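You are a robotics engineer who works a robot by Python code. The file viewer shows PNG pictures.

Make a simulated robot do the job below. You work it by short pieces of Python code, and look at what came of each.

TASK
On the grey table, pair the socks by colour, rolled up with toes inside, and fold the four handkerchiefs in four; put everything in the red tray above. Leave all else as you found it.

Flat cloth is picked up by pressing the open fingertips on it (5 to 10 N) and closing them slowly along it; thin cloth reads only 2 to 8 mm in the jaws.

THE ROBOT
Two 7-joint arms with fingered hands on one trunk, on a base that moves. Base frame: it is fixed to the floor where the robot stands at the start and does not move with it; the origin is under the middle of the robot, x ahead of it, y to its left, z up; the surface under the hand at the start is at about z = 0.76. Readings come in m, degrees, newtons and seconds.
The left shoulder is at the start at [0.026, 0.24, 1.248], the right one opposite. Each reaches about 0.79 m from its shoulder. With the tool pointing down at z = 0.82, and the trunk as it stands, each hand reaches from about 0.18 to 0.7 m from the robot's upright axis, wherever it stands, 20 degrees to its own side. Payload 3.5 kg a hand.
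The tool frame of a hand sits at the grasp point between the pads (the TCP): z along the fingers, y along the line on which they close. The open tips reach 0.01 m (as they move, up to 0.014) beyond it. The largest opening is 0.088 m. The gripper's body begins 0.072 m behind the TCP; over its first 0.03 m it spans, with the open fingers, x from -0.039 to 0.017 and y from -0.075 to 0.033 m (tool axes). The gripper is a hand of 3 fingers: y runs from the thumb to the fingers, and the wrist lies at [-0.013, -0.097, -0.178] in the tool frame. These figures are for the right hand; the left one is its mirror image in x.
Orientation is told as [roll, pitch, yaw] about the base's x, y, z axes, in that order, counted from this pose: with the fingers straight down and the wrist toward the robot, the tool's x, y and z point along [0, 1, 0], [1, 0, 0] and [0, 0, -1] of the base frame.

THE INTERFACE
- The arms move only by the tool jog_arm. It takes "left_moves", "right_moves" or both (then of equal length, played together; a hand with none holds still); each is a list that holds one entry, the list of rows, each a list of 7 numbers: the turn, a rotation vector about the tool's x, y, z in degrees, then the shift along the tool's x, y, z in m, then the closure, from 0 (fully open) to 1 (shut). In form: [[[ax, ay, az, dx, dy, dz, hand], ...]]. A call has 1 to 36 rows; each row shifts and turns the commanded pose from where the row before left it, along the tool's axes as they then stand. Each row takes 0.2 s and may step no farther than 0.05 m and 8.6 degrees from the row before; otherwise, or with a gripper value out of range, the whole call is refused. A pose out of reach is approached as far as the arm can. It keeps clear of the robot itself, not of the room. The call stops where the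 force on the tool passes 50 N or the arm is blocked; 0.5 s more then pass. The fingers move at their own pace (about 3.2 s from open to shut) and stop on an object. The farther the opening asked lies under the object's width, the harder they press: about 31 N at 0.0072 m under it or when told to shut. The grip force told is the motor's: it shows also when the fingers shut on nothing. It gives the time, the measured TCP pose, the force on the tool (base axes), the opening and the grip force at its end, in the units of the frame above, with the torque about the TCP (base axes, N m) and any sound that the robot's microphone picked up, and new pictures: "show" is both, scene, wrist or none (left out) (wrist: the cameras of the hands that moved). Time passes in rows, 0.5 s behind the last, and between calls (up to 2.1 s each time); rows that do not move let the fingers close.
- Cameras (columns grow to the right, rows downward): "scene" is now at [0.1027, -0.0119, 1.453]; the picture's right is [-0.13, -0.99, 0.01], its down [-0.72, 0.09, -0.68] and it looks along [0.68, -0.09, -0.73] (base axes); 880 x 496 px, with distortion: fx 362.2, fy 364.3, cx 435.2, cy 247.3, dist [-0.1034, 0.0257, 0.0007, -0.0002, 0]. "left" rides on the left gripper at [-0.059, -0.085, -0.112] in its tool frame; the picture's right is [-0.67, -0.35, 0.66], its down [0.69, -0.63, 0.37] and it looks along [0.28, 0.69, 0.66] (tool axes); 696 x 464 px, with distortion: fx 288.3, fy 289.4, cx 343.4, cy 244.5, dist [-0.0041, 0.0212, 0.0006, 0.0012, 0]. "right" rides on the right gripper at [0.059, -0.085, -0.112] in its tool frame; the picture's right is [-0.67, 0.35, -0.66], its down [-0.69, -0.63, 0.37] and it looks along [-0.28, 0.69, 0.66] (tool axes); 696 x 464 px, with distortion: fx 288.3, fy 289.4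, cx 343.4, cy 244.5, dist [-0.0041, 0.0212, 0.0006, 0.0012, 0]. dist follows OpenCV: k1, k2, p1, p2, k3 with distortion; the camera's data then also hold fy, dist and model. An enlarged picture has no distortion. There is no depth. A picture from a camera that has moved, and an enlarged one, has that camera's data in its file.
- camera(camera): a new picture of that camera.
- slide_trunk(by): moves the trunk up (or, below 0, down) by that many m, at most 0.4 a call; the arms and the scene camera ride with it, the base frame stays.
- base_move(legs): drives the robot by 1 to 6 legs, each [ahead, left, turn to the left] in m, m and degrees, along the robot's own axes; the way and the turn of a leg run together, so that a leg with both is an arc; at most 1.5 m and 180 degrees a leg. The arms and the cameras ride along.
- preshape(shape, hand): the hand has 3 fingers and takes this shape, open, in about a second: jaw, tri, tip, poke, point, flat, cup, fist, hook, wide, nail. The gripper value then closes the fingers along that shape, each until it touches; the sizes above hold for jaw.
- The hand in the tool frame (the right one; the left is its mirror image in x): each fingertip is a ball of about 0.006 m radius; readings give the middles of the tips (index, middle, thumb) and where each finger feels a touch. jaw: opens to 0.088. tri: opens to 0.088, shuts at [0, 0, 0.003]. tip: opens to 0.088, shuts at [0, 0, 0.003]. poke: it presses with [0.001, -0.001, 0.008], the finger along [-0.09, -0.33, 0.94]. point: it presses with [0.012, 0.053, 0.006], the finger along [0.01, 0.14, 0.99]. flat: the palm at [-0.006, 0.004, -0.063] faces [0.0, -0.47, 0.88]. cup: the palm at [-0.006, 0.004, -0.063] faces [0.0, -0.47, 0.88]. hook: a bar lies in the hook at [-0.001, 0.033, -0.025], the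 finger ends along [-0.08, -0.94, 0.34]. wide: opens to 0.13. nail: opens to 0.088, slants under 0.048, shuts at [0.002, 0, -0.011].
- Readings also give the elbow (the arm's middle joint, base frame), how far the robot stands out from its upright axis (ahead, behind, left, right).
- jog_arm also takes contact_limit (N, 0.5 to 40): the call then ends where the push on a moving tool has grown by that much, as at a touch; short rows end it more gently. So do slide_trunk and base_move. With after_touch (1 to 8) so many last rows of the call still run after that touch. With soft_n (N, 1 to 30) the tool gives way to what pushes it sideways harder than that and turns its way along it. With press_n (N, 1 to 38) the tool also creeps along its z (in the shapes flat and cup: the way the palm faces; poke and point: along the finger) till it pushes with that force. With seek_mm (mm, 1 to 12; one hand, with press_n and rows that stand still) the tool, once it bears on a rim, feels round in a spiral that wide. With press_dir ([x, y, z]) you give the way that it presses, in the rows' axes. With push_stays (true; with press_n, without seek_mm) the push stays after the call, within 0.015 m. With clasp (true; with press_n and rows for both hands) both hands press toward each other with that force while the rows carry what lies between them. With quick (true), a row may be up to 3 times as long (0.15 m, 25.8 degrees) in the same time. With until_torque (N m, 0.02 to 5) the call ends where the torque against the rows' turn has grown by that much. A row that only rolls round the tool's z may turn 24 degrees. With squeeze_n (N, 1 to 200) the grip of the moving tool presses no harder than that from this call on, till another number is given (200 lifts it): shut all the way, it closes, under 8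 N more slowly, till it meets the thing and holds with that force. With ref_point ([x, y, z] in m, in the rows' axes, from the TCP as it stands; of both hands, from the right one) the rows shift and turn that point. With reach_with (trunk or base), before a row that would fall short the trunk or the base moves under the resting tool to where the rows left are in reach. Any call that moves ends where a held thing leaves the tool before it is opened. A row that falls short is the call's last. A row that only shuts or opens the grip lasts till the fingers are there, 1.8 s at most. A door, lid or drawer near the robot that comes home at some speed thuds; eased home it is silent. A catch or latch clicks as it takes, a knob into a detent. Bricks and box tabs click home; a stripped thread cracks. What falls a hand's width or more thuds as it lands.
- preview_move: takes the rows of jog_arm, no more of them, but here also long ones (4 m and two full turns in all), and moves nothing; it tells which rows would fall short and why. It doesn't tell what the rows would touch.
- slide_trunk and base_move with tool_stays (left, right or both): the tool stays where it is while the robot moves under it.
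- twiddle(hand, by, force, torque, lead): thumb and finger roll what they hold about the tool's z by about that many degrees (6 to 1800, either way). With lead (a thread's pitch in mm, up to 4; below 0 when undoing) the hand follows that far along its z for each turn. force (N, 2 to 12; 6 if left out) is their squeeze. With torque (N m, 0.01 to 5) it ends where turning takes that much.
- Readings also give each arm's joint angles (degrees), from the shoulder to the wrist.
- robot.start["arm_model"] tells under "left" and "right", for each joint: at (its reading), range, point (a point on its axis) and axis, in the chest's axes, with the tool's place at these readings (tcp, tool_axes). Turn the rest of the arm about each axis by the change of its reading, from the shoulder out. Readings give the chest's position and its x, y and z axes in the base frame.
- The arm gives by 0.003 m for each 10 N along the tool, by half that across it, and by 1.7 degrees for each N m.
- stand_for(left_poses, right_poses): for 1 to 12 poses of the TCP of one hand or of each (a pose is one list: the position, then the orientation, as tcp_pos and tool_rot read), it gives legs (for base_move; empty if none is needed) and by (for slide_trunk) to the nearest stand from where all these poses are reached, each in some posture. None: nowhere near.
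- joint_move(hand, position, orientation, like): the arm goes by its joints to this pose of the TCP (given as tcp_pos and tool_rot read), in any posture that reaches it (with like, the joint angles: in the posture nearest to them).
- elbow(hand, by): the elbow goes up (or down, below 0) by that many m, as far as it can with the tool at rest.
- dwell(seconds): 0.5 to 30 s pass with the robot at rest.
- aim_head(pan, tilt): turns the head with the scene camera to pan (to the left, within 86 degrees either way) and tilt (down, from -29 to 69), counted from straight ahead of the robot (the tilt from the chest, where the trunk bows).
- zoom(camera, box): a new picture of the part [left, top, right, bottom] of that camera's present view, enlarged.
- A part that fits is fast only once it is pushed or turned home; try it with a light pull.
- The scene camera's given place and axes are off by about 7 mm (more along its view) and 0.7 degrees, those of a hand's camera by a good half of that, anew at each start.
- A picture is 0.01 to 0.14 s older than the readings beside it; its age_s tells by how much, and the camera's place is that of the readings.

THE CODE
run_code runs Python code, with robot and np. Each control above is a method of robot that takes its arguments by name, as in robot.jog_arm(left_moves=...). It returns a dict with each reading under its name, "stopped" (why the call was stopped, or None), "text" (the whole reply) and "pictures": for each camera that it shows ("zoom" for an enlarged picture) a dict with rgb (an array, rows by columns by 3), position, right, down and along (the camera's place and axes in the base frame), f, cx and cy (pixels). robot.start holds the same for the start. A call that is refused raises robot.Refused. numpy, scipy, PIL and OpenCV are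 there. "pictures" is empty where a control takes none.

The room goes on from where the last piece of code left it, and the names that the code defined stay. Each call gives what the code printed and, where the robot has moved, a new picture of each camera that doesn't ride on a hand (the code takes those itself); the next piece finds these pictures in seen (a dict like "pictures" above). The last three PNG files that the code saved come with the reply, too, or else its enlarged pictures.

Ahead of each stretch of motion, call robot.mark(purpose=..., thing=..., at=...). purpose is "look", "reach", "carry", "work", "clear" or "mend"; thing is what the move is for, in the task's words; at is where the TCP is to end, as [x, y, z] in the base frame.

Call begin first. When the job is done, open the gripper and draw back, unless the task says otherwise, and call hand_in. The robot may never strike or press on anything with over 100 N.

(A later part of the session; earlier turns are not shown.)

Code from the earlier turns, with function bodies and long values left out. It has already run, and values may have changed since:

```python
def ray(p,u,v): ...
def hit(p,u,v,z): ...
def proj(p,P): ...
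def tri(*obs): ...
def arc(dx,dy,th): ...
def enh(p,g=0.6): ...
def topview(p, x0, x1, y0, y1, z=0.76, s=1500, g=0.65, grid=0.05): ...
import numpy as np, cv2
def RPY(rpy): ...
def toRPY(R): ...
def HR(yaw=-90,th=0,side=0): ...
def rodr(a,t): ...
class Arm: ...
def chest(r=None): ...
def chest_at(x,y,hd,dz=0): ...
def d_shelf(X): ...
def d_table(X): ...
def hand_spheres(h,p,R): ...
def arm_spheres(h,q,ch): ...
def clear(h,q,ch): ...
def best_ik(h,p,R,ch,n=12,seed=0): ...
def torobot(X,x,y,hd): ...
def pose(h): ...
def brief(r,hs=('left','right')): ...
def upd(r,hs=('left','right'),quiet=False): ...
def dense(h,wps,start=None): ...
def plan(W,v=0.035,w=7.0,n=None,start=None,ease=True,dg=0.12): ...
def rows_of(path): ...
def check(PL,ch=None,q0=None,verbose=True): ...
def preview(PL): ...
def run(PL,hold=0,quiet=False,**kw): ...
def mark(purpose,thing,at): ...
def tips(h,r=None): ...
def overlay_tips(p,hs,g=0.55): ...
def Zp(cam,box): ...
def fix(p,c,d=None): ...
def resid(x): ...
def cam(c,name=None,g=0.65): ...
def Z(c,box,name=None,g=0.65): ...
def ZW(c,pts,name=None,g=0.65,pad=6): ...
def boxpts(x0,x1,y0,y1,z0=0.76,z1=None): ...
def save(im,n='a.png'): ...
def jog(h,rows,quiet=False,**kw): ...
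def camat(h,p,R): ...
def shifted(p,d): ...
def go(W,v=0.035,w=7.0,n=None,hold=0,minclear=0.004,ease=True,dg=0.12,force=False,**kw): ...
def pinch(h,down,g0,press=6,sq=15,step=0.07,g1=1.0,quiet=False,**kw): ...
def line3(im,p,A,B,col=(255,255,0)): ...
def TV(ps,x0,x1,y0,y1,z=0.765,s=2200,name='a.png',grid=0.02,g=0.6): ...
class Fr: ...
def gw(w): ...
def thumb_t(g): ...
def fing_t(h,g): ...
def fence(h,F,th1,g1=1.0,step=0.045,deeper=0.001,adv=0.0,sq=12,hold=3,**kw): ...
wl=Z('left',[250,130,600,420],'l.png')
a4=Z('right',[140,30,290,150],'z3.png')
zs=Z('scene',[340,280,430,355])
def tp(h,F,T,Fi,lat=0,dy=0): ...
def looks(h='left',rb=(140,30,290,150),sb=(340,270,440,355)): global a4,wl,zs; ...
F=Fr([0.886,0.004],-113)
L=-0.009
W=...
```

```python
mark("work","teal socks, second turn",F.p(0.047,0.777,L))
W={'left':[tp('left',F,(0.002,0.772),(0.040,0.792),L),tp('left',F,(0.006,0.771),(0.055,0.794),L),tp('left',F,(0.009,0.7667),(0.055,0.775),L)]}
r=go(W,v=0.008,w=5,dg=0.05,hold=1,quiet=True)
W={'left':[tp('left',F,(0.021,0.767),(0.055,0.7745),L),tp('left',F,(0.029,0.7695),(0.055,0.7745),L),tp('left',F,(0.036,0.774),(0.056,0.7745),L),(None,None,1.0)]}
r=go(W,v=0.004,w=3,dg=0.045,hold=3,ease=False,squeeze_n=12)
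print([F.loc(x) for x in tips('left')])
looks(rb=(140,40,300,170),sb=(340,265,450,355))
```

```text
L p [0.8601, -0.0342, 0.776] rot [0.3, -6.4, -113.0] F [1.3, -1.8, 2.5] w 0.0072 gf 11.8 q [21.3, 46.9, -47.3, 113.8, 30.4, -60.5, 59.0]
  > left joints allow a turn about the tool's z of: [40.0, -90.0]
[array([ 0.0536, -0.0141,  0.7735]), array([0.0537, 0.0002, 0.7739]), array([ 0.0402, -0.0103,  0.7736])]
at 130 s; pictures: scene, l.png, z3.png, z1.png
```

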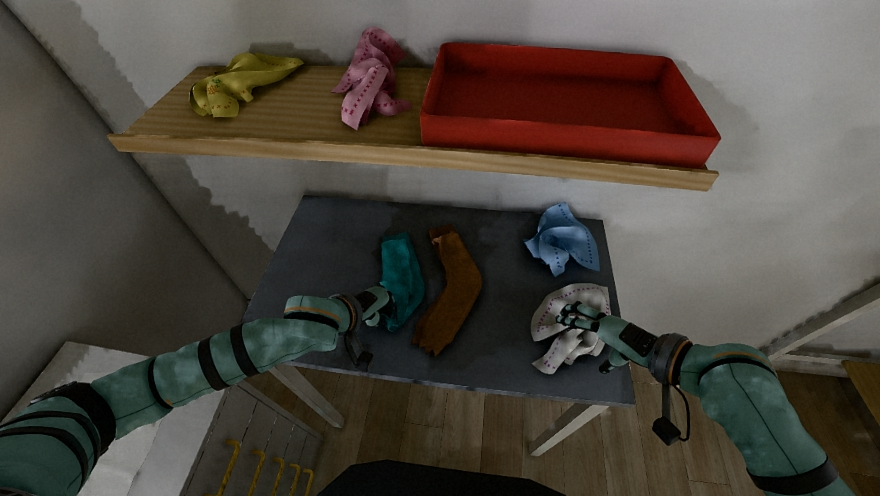

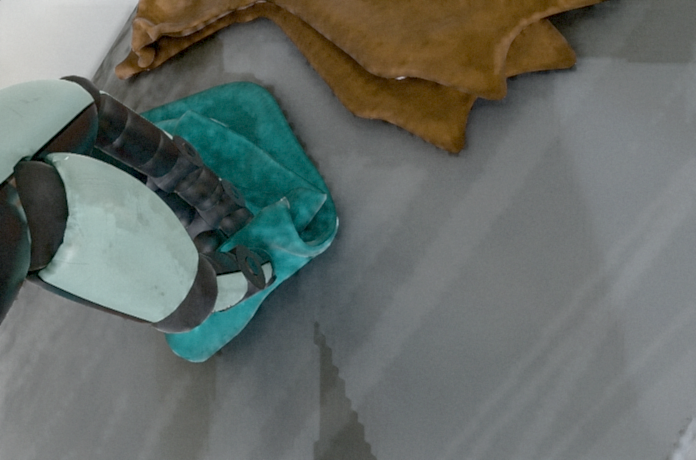

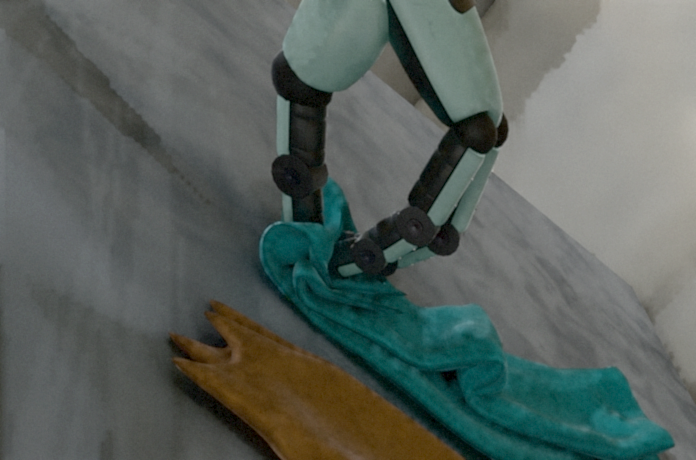

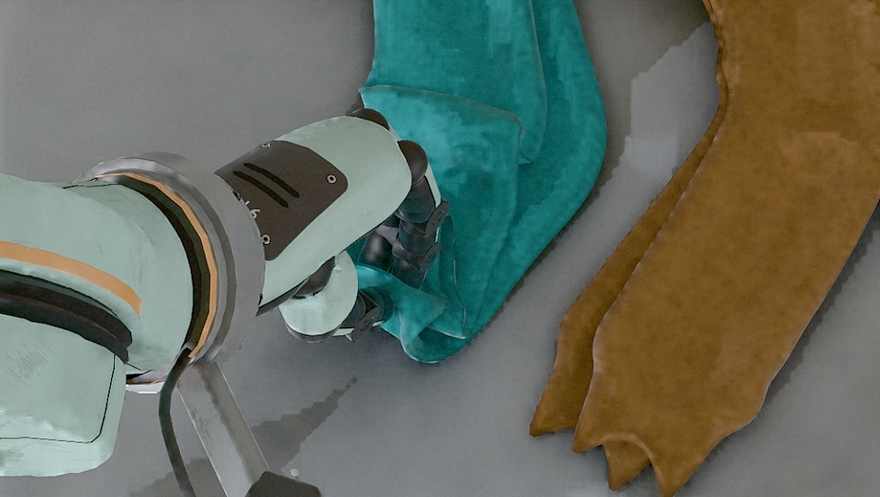

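```python
F=Fr(F.p(-0.055,0)[:2],-113)
mark("work","teal socks, second turn",F.p(0.088,0.794,L))
W={'left':[F.w(0.085,0.783,6,None,L),F.w(0.046,0.786,4,None,L),F.w(0.054,0.801,-14,None,L),F.w(0.074,0.805,-38,None,L+0.001,4),F.w(0.088,0.794,-55,None,L+0.002,8)]}
check(plan(W,v=0.013,w=6))
r=go(W,v=0.013,w=6,hold=1)
print([F.loc(x) for x in tips('left')])
looks(rb=(120,30,290,170),sb=(325,265,445,360))
```

```text
left rows 16 clear shelf/table/wall [0.03  0.042 0.196] at [13 16 16] ikerr 0.0001 qend [  56.   33.  -60.   73.  110. -117.   71.]
arm-arm 0.251 at 16
L p [0.8664, -0.024, 0.7935] rot [-0.5, 55.1, -105.5] F [-1.0, -3.0, -0.5] w 0.0055 gf 12.1 q [56.5, 34.1, -61.6, 74.0, 110.4, -115.8, 70.4]
  > left joints allow a turn about the tool's z of: [70.0, -90.0]
[array([ 0.0909, -0.0122,  0.7865]), array([0.0886, 0.0026, 0.7877]), array([ 0.0848, -0.0082,  0.7981])]
at 133 s; pictures: scene, l.png, z3.png, z1.png
```

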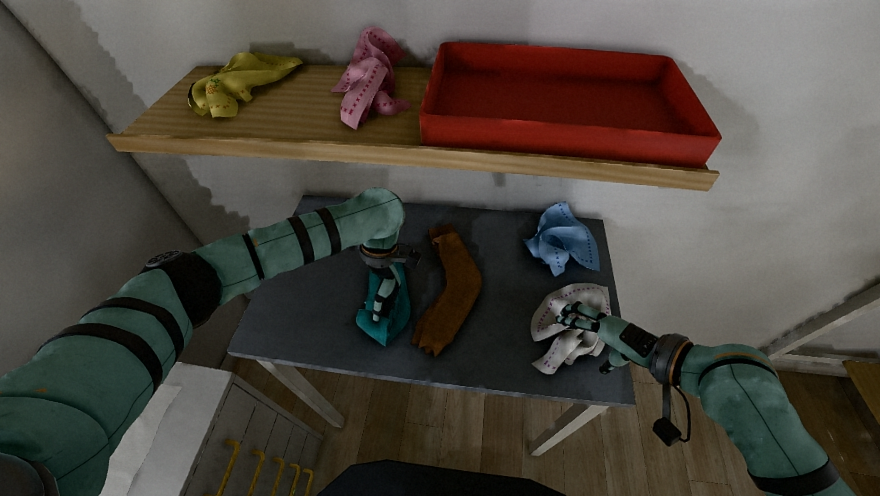

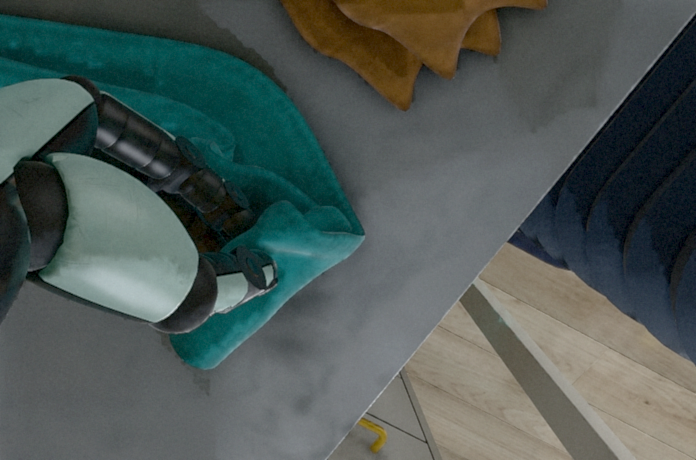

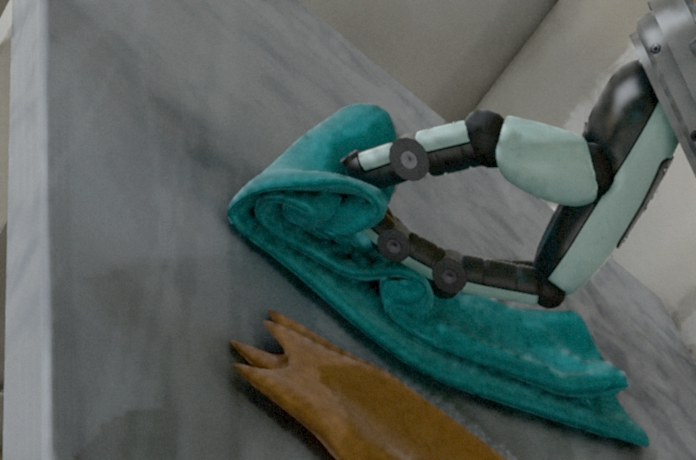

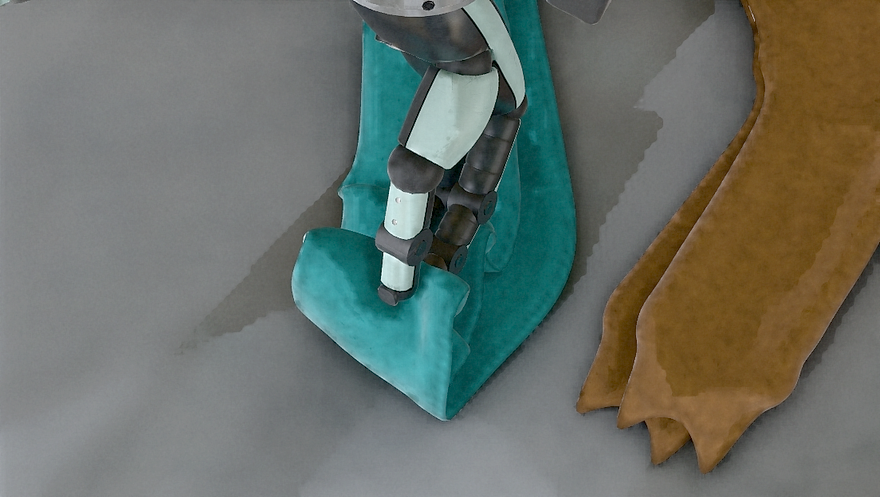

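```python
T=tips('left')[2]; F=Fr(T,-105.5); L=0
mark("work","teal socks, hold the roll",F.p(0.012,0.787))
W={'left':[tp('left',F,(0.001,0.800),(0.018,0.786)),tp('left',F,(0.003,0.798),(0.033,0.789)),tp('left',F,(0.003,0.786),(0.040,0.794))]}
r=go(W,v=0.009,w=6,dg=0.05,hold=1)
print([F.loc(x) for x in tips('left')])
looks(rb=(120,30,290,170),sb=(325,265,445,360))
TV([wl,zs],0.80,0.94,-0.10,0.05,z=0.775,s=3600,grid=0.01,name='l.png')
```

```text
L p [0.8608, -0.0415, 0.7923] rot [0.4, -12.6, -105.7] F [-1.0, 0.8, -3.0] w 0.025 gf 0.0 q [21.7, 48.0, -50.2, 117.2, 18.3, -63.7, 75.2]
  > left joints allow a turn about the tool's z of: [310.0, -80.0]
[array([ 0.0402, -0.0049,  0.7935]), array([0.042 , 0.0084, 0.7939]), array([ 0.0044, -0.    ,  0.7864])]
at 137 s; pictures: scene, z3.png, z1.png, l.png
```

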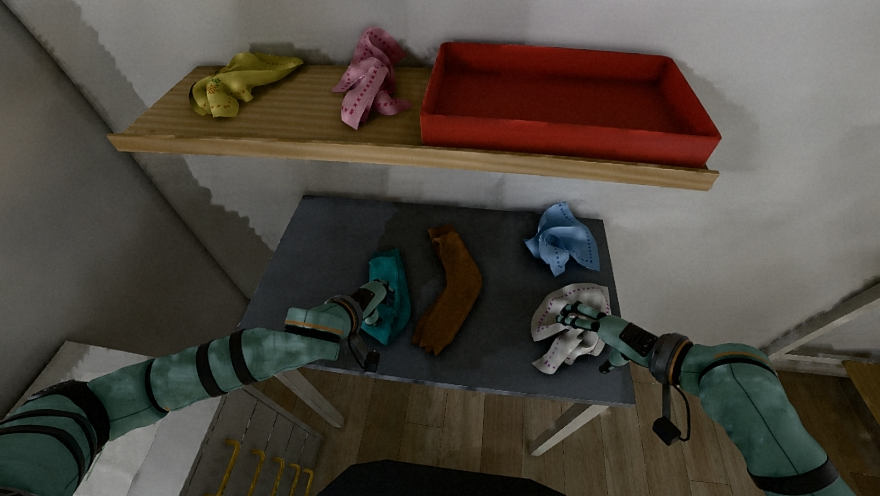

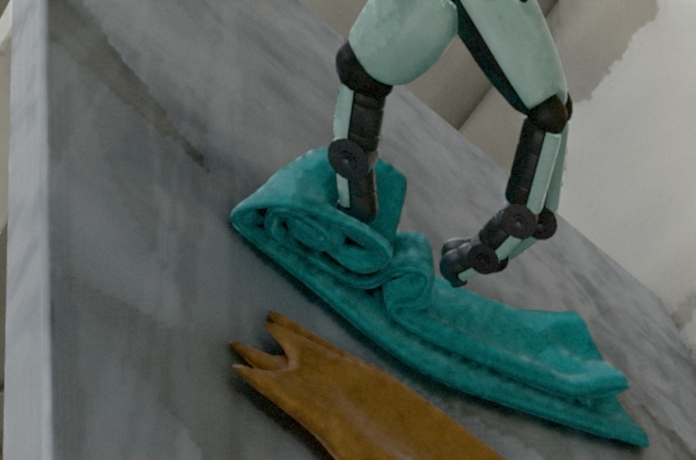

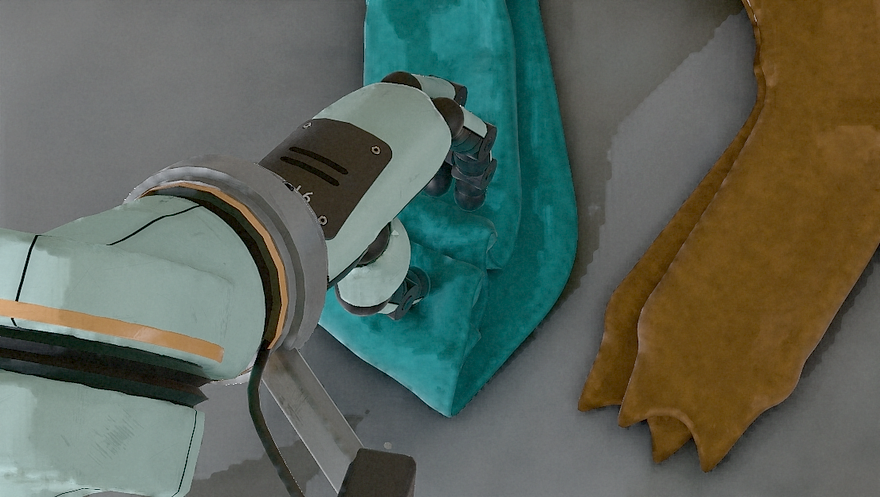

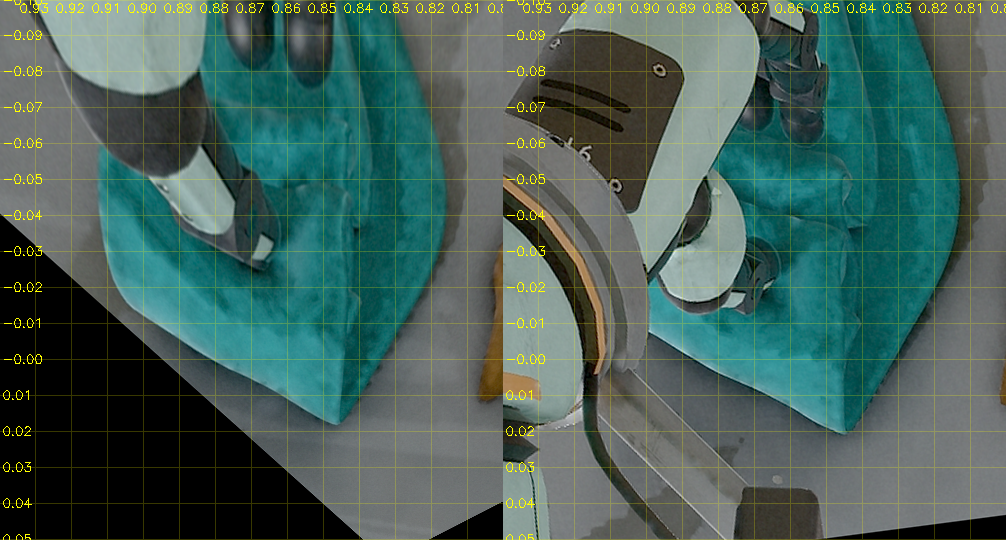

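```python
L=0.004
mark("work","teal socks, third turn",F.p(0.0,0.78,L))
W={'left':[tp('left',F,(0.003,0.795),(0.028,0.803),0.002,-1),tp('left',F,(-0.008,0.802),(0.015,0.799),L,-3),tp('left',F,(-0.030,0.795),(0.013,0.786),L,-5),tp('left',F,(-0.039,0.778),(0.013,0.782),L,-5),tp('left',F,(-0.038,0.7667),(0.013,0.781),L,-5)]}
r=go(W,v=0.009,w=6,dg=0.05,hold=1)
print([F.loc(x) for x in tips('left')])
looks(rb=(120,30,290,170),sb=(325,265,445,360))
```

```text
L p [0.8741, -0.007, 0.7814] rot [-0.3, -16.1, -110.6] F [0.8, 2.2, 11.0] w 0.0401 gf 0.0 q [13.0, 51.9, -48.5, 119.7, 8.6, -50.8, 71.0]
  > left joints allow a turn about the tool's z of: [290.0, -90.0]
[array([ 0.0108, -0.0034,  0.7856]), array([0.0118, 0.0099, 0.7854]), array([-0.0392,  0.0072,  0.7719])]
at 141 s; pictures: scene, l.png, z3.png, z1.png
```

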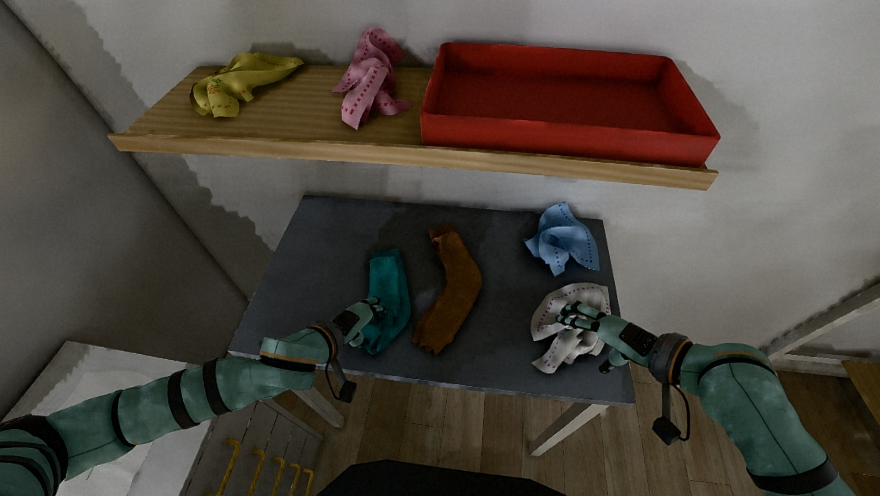

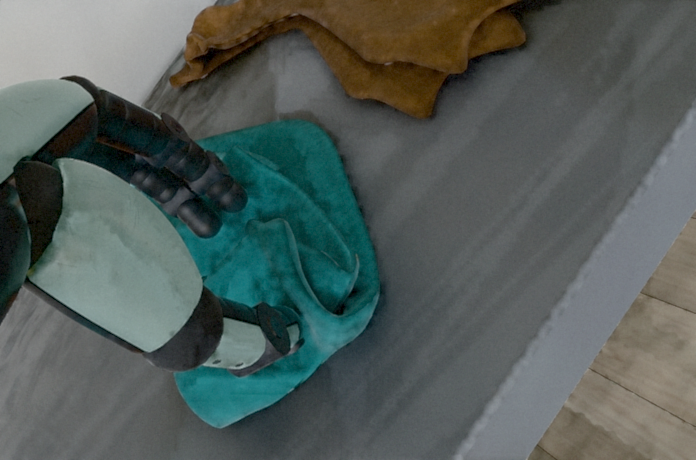

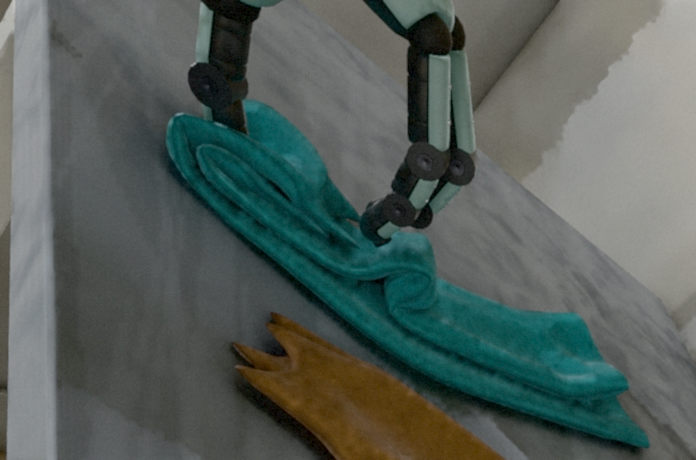

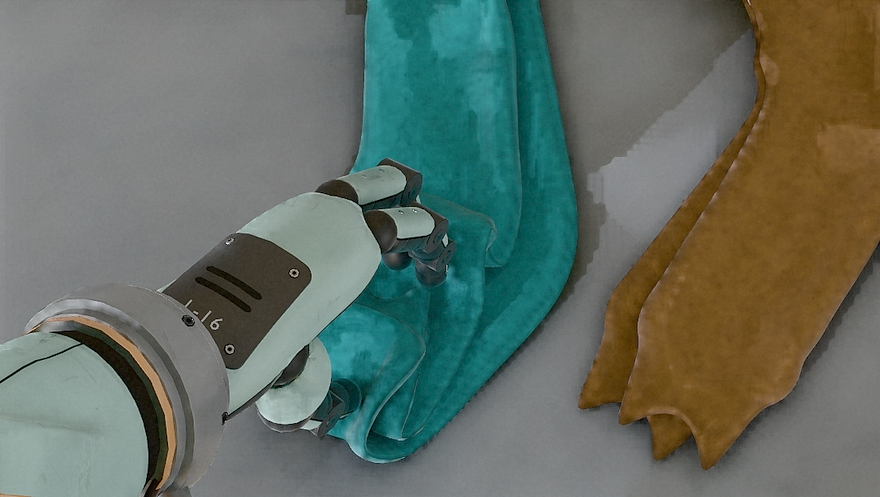

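```python
mark("mend","teal socks",F.p(-0.04,0.825,0.008))
p,R=pose('left')
r=go({'left':[(p+[0,0,0.04],None),(F.p(-0.04,0.826,0.010),HR(-117,14),0.55)]},v=0.015,hold=2)
looks(rb=(100,30,270,170),sb=(325,275,445,370))
TV([wl,zs],0.81,0.95,-0.08,0.07,z=0.775,s=3600,grid=0.01,name='l.png')
```

```text
L p [0.8872, 0.0141, 0.8205] rot [-0.1, -14.4, -116.8] F [-0.4, -0.8, -0.7] w 0.0394 gf 0.1 q [13.9, 62.2, -47.6, 129.0, 17.7, -49.9, 66.9]
  > left joints allow a turn about the tool's z of: [280.0, -100.0]
at 143 s; pictures: scene, z3.png, z1.png, l.png
```

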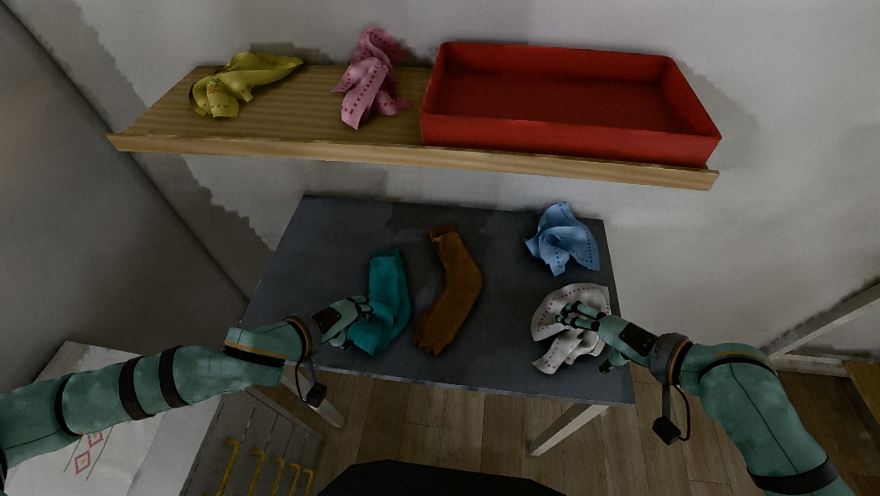

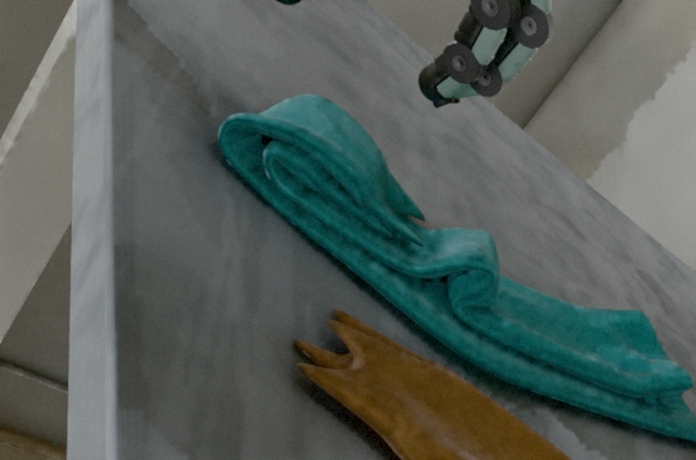

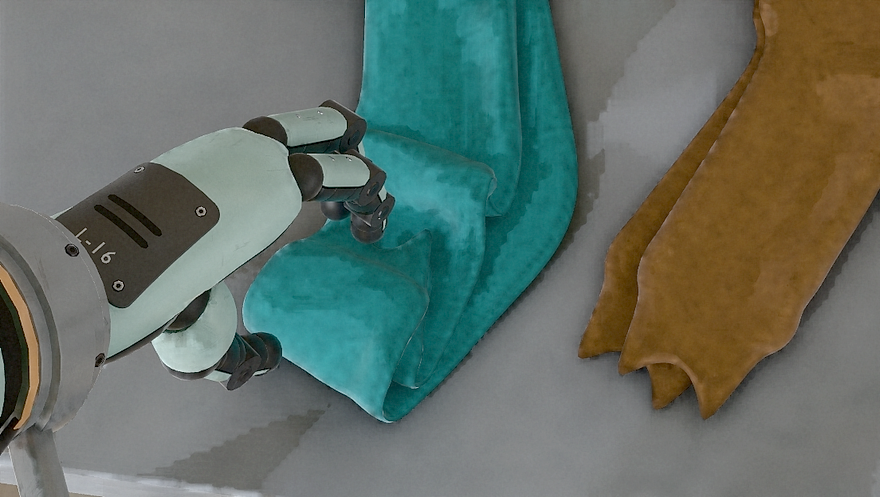

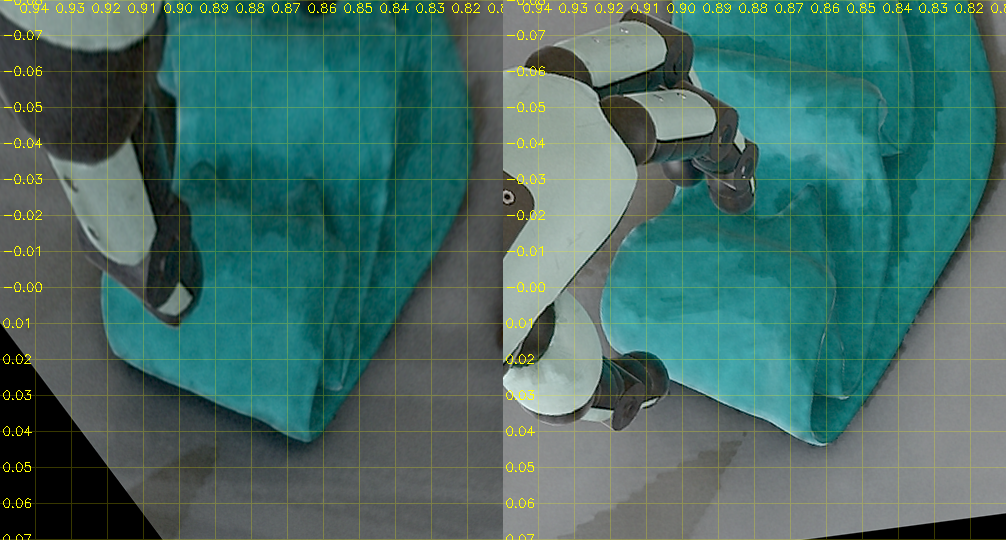

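```python
F=Fr([0.888,0.0315],-114); L=0
mark("mend","teal socks, second turn",F.p(0.028,0.777))
W={'left':[tp('left',F,(-0.010,0.788),(0.038,0.802)),tp('left',F,(-0.012,0.7667),(0.037,0.7755))]}
r=go(W,v=0.009,w=5,dg=0.05,hold=1,quiet=True)
looks(rb=(100,30,270,170),sb=(325,275,445,370)); save(enh(a4),'z2.png')
W={'left':[tp('left',F,(0.001,0.767),(0.037,0.775)),tp('left',F,(0.010,0.7695),(0.037,0.775)),tp('left',F,(0.017,0.774),(0.038,0.775)),(None,None,1.0)]}
r=go(W,v=0.004,w=3,dg=0.045,hold=3,ease=False,squeeze_n=12)
print([F.loc(x) for x in tips('left')])
wl=Z('left',[250,130,600,420],'l.png'); a4=Z('right',(100,30,270,170),'z3.png')
```

```text
L p [0.8771, 0.0068, 0.7764] rot [-0.2, -7.1, -113.8] F [0.1, -1.3, 0.1] w 0.0086 gf 12.2 q [18.7, 55.4, -52.2, 121.3, 23.8, -56.8, 66.9]
  > left joints allow a turn about the tool's z of: [50.0, -100.0]
[array([ 0.0359, -0.0051,  0.7743]), array([0.0365, 0.0091, 0.7752]), array([ 0.0209, -0.0007,  0.7739])]
at 148 s; pictures: scene, z2.png, l.png, z3.png
```

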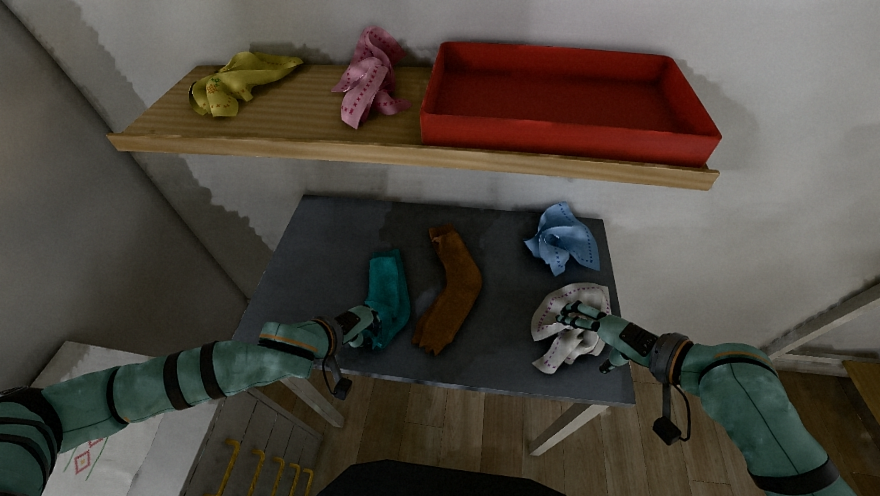

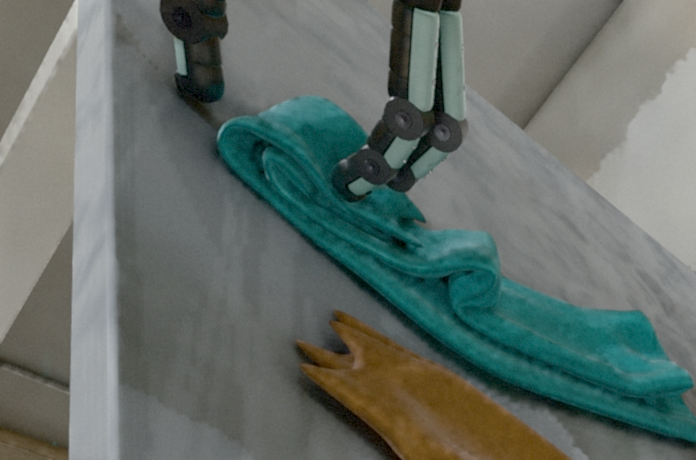

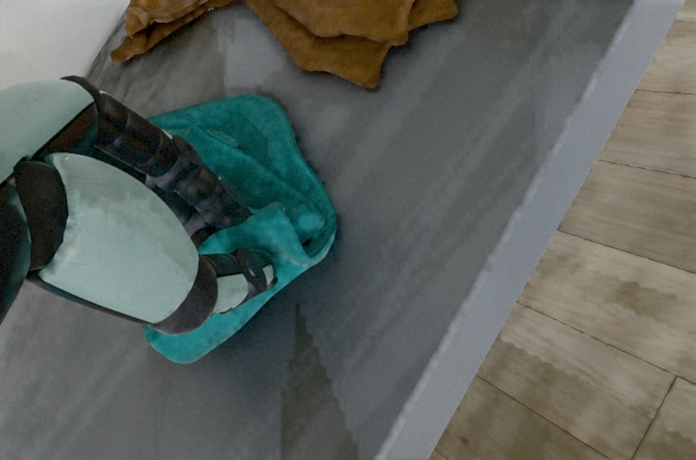

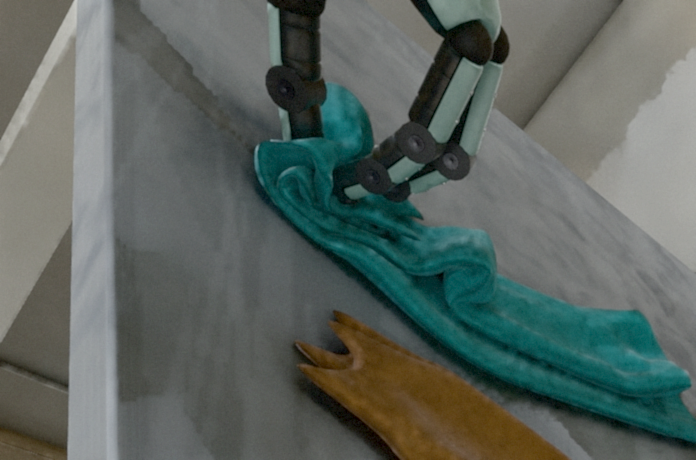

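```python
mark("work","teal socks, second turn",F.p(0.08,0.794))
W={'left':[F.w(0.032,0.794,-6,None,0),F.w(0.047,0.807,-22,None,0,2),F.w(0.066,0.806,-42,None,-0.001,4),F.w(0.080,0.794,-55,None,-0.002,6)]}
r=go(W,v=0.012,w=6,quiet=True)
a4=Z('right',(120,30,290,170),'z2.png')
T=tips('left')[2]; F=Fr(T,-108); print(T)
W={'left':[tp('left',F,(0.001,T[2]+0.002),(0.018,0.786)),tp('left',F,(0.002,T[2]),(0.033,0.790)),tp('left',F,(0.002,0.783),(0.042,0.795))]}
r=go(W,v=0.009,w=6,dg=0.05,hold=1)
print([F.loc(x) for x in tips('left')])
a4=Z('right',(120,30,290,170),'z3.png'); wl=Z('left',[250,130,600,420],'l.png')
```

```text
[ 0.8539 -0.0367  0.7993]
L p [0.847, -0.0566, 0.7917] rot [0.2, -17.3, -108.1] F [-0.6, -1.6, -1.0] w 0.0282 gf 0.0 q [24.8, 48.1, -54.6, 114.2, 10.3, -57.2, 78.8]
  > left joints allow a turn about the tool's z of: [300.0, -90.0]
[array([ 0.0415, -0.0062,  0.7935]), array([0.0414, 0.0087, 0.795 ]), array([ 0.0017, -0.0008,  0.7818])]
at 154 s; pictures: scene, z2.png, z3.png, l.png
```

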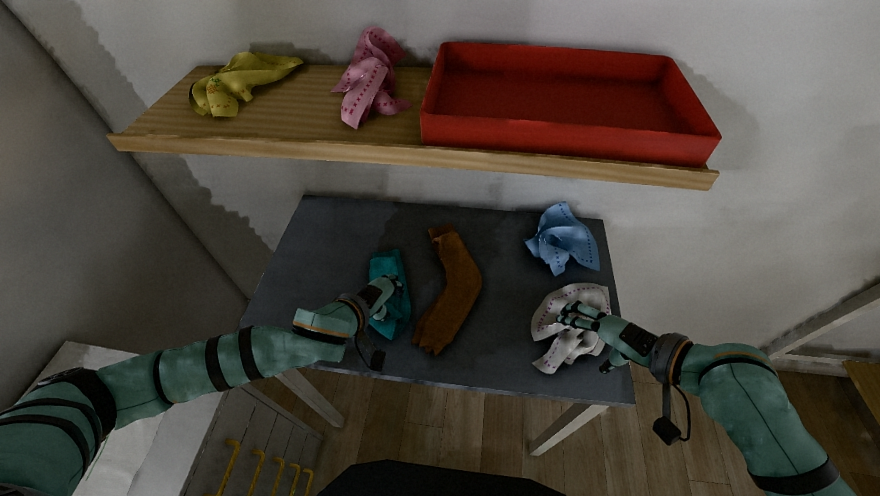

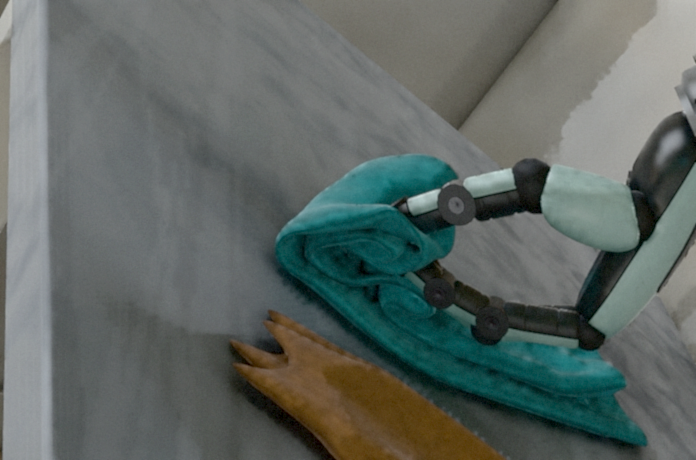

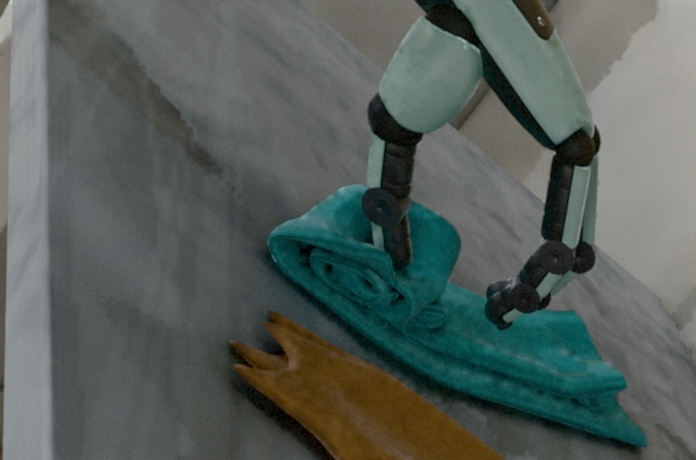

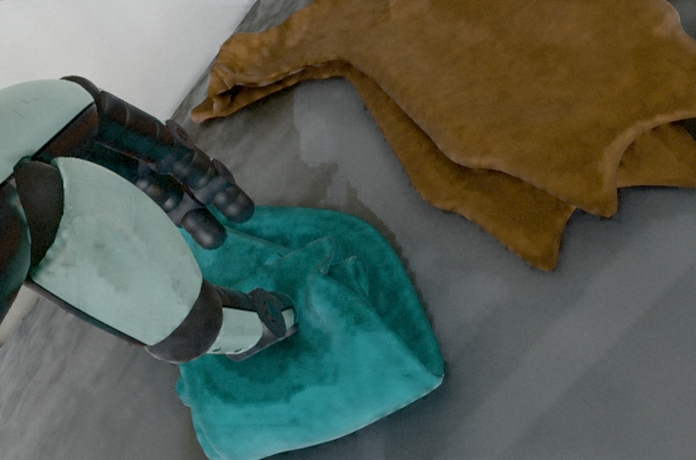

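```python
a4=Z('right',(178,72,262,140),'z3.png',0.55); wl=Z('left',[370,230,500,340],'l.png',0.55); zs=Z('scene',(355,295,425,350),'z1.png',0.55)
```

```text
at 154 s; pictures: z3.png, l.png, z1.png
```

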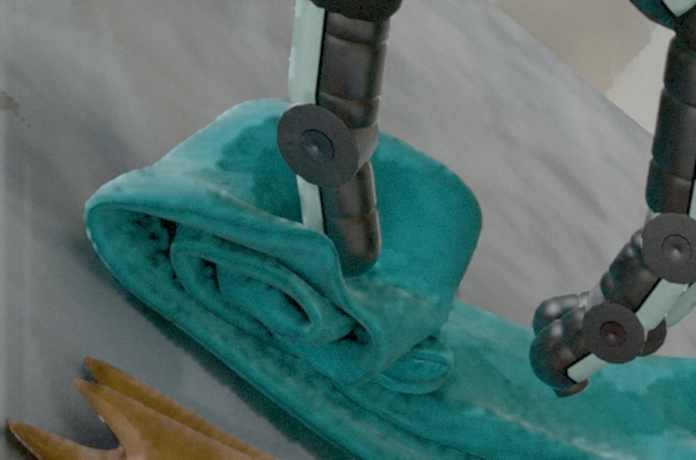

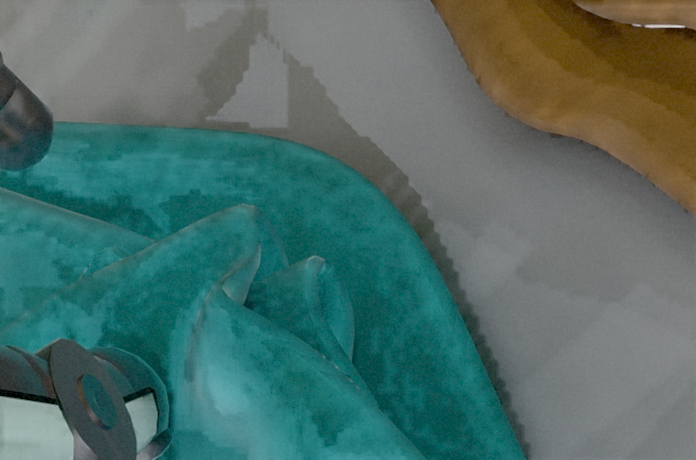

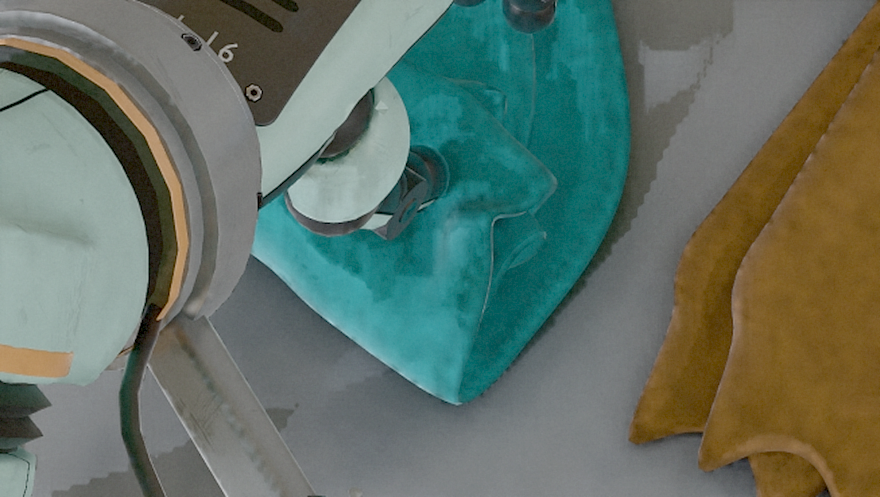

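```python
p,R=pose('left')
mark("clear","teal socks, second turn",p+[0,0,0.04])
r=go({'left':[(p+np.r_[F.u*0.003,0.02],None),(p+np.r_[F.u*0.003,0.042],None,0.55)]},v=0.01,hold=3)
a4=Z('right',(150,50,290,160),'z3.png',0.55); wl=Z('left',[250,170,600,460],'l.png'); zs=Z('scene',(335,275,435,360),'z1.png',0.55)
TV([wl,zs],0.79,0.93,-0.10,0.05,z=0.775,s=3600,grid=0.01,name='l.png')
```

```text
L p [0.8459, -0.0591, 0.8329] rot [0.2, -17.3, -108.1] F [-0.5, -1.4, -0.7] w 0.0376 gf 0.0 q [27.1, 50.5, -52.0, 120.4, 18.3, -63.7, 78.2]
  > left joints allow a turn about the tool's z of: [300.0, -90.0]
at 156 s; pictures: scene, z3.png, z1.png, l.png
```

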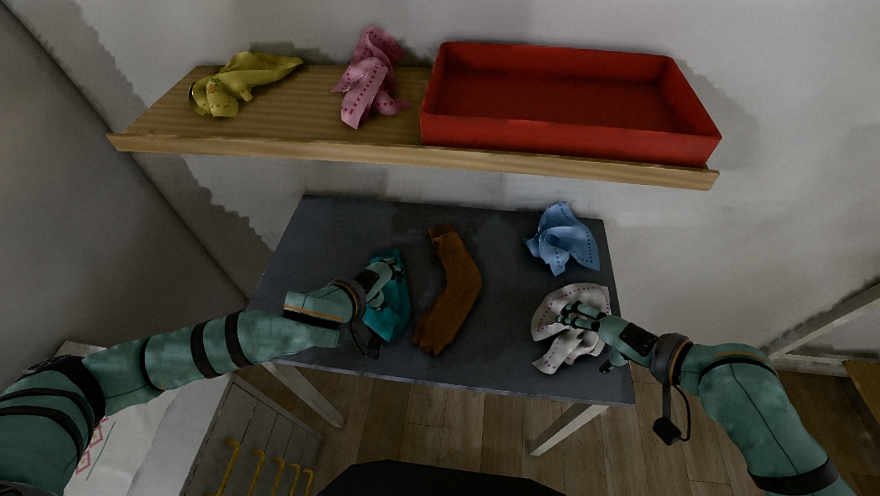

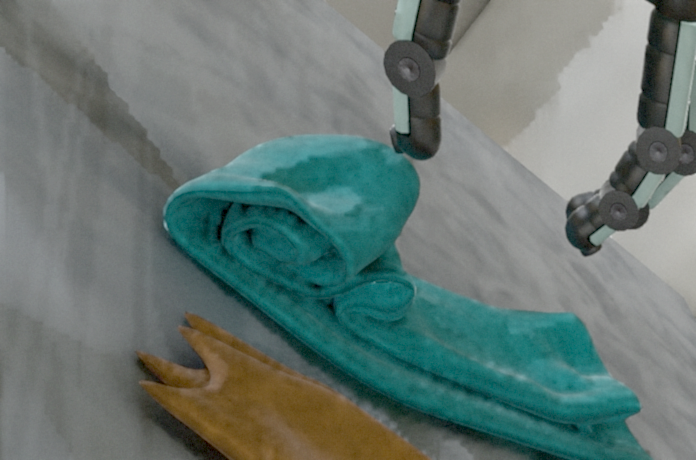

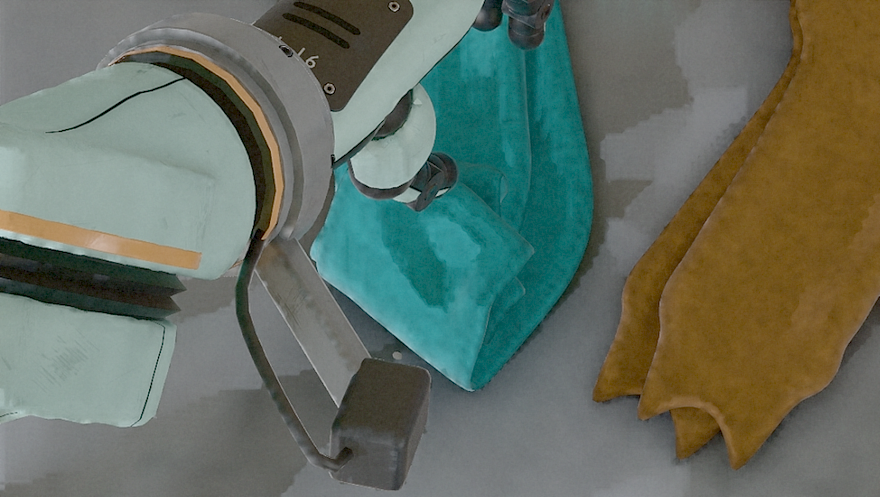

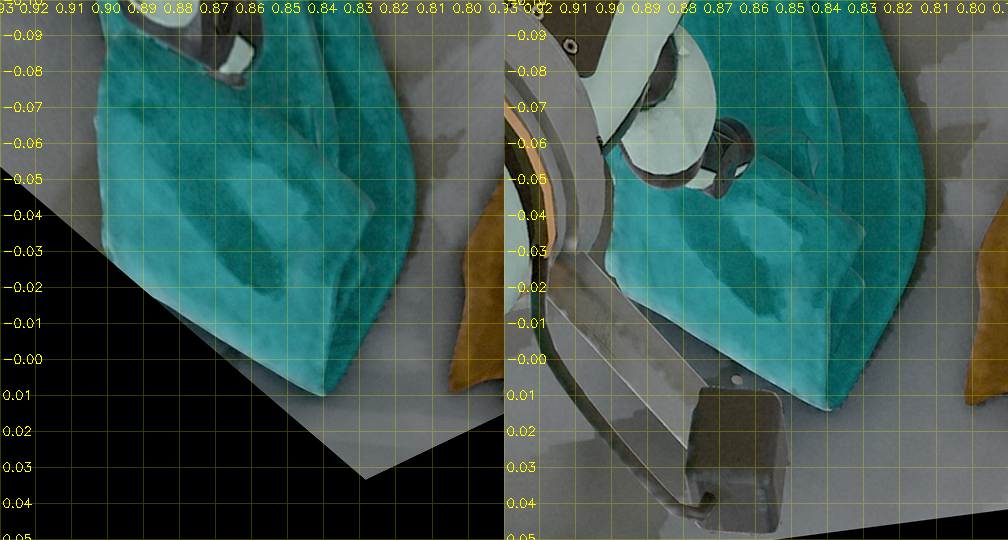

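```python
F=Fr([0.868,-0.006],-119)
mark("reach","teal socks, third turn",F.p(0.028,0.779))
W={'left':[tp('left',F,(-0.008,0.815),(0.046,0.828)),tp('left',F,(-0.014,0.787),(0.038,0.802)),tp('left',F,(-0.014,0.7667),(0.038,0.780))]}
r=go(W,v=0.011,w=5,dg=0.05,hold=1)
a4=Z('right',(130,40,290,160),'z2.png')
W={'left':[tp('left',F,(0.000,0.767),(0.038,0.779)),tp('left',F,(0.009,0.770),(0.038,0.778)),tp('left',F,(0.015,0.775),(0.039,0.778)),(None,None,1.0)]}
mark("work","teal socks, third turn",F.p(0.028,0.779))
r=go(W,v=0.004,w=3,dg=0.045,hold=2,ease=False,squeeze_n=10)
print([F.loc(x) for x in tips('left')])
wl=Z('left',[250,130,600,420],'l.png'); a4=Z('right',(130,40,290,160),'z3.png')
```

```text
L p [0.863, -0.0164, 0.7776] rot [0.1, -14.9, -119.1] F [1.6, 0.0, 1.9] w 0.0413 gf 0.1 q [22.8, 56.3, -57.4, 116.8, 11.3, -43.4, 69.1]
  > left_touch: [-, -, [-0.0021, -0.0308, 0.0102]]
  > left joints allow a turn about the tool's z of: [280.0, -100.0]
L p [0.8549, -0.0296, 0.7784] rot [0.1, -10.0, -118.9] F [-0.4, -0.2, -1.0] w 0.0102 gf 10.2 q [29.6, 55.1, -60.5, 115.0, 22.3, -49.2, 67.3]
  > left joints allow a turn about the tool's z of: [290.0, -100.0]
[array([ 0.0372, -0.0049,  0.7774]), array([0.038 , 0.0102, 0.7777]), array([ 0.0184, -0.001 ,  0.7752])]
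at 162 s; pictures: scene, z2.png, l.png, z3.png
```

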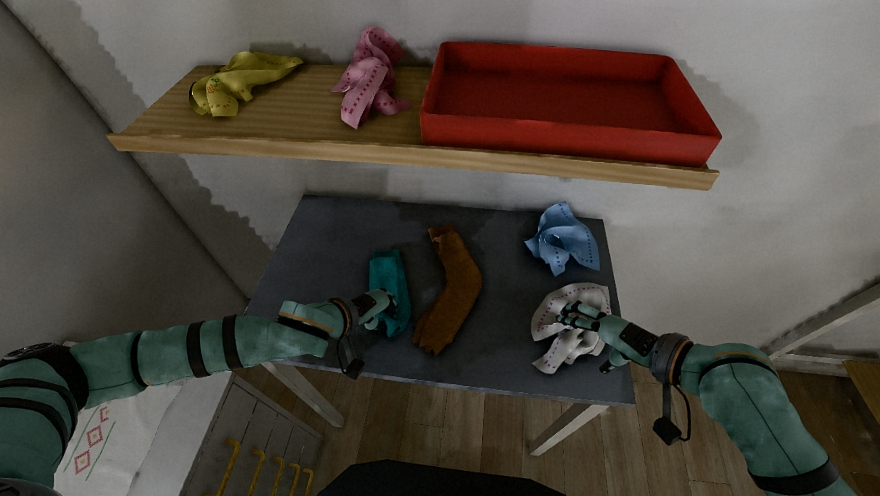

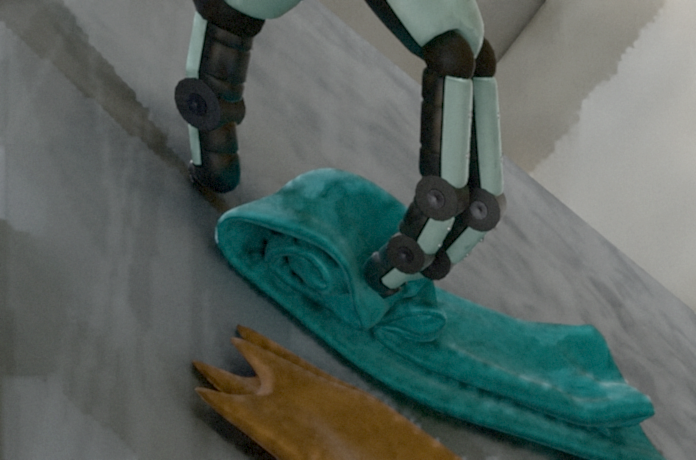

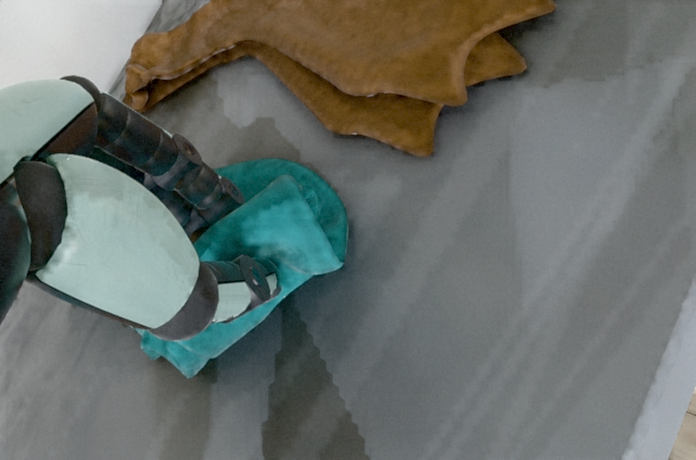

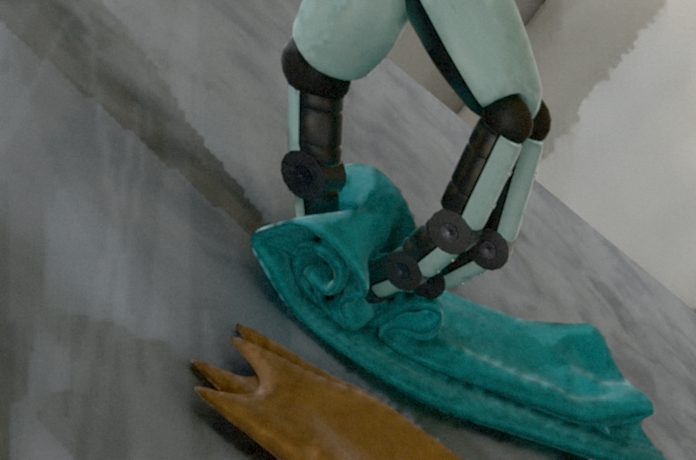

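```python
mark("work","teal socks, third turn",[0.864,-0.043,0.798])
W={'left':[([0.860,-0.012,0.784],HR(-118,12)),([0.868,0.013,0.787],HR(-116,8)),([0.867,0.008,0.802],HR(-110,-8)),([0.864,-0.008,0.812],HR(-102,-24)),([0.863,-0.028,0.811],HR(-94,-42)),([0.864,-0.043,0.798],HR(-88,-55))]}
check(plan(W,v=0.013,w=6))
r=go(W,v=0.013,w=6,hold=1)
print(tips('left'))
wl=Z('left',[250,130,600,420],'l.png'); a4=Z('right',(110,30,270,160),'z3.png'); zs=Z('scene',(325,265,445,360),'z1.png')
```

```text
left rows 17 clear shelf/table/wall [0.017 0.045 0.177] at [14  0 17] ikerr 0.0002 qend [  59.   36.  -64.   69.  114. -109.   78.]
arm-arm 0.252 at 12
L p [0.8636, -0.0433, 0.7981] rot [0.0, 55.2, -88.2] F [0.4, -2.0, -0.7] w 0.0101 gf 9.8 q [59.9, 36.3, -65.4, 69.6, 114.8, -107.9, 78.2]
  > left joints allow a turn about the tool's z of: [70.0, -70.0]
[[ 0.8589 -0.0465  0.7891]
 [ 0.8733 -0.0468  0.7879]
 [ 0.863  -0.0369  0.8044]]
at 165 s; pictures: scene, l.png, z3.png, z1.png
```

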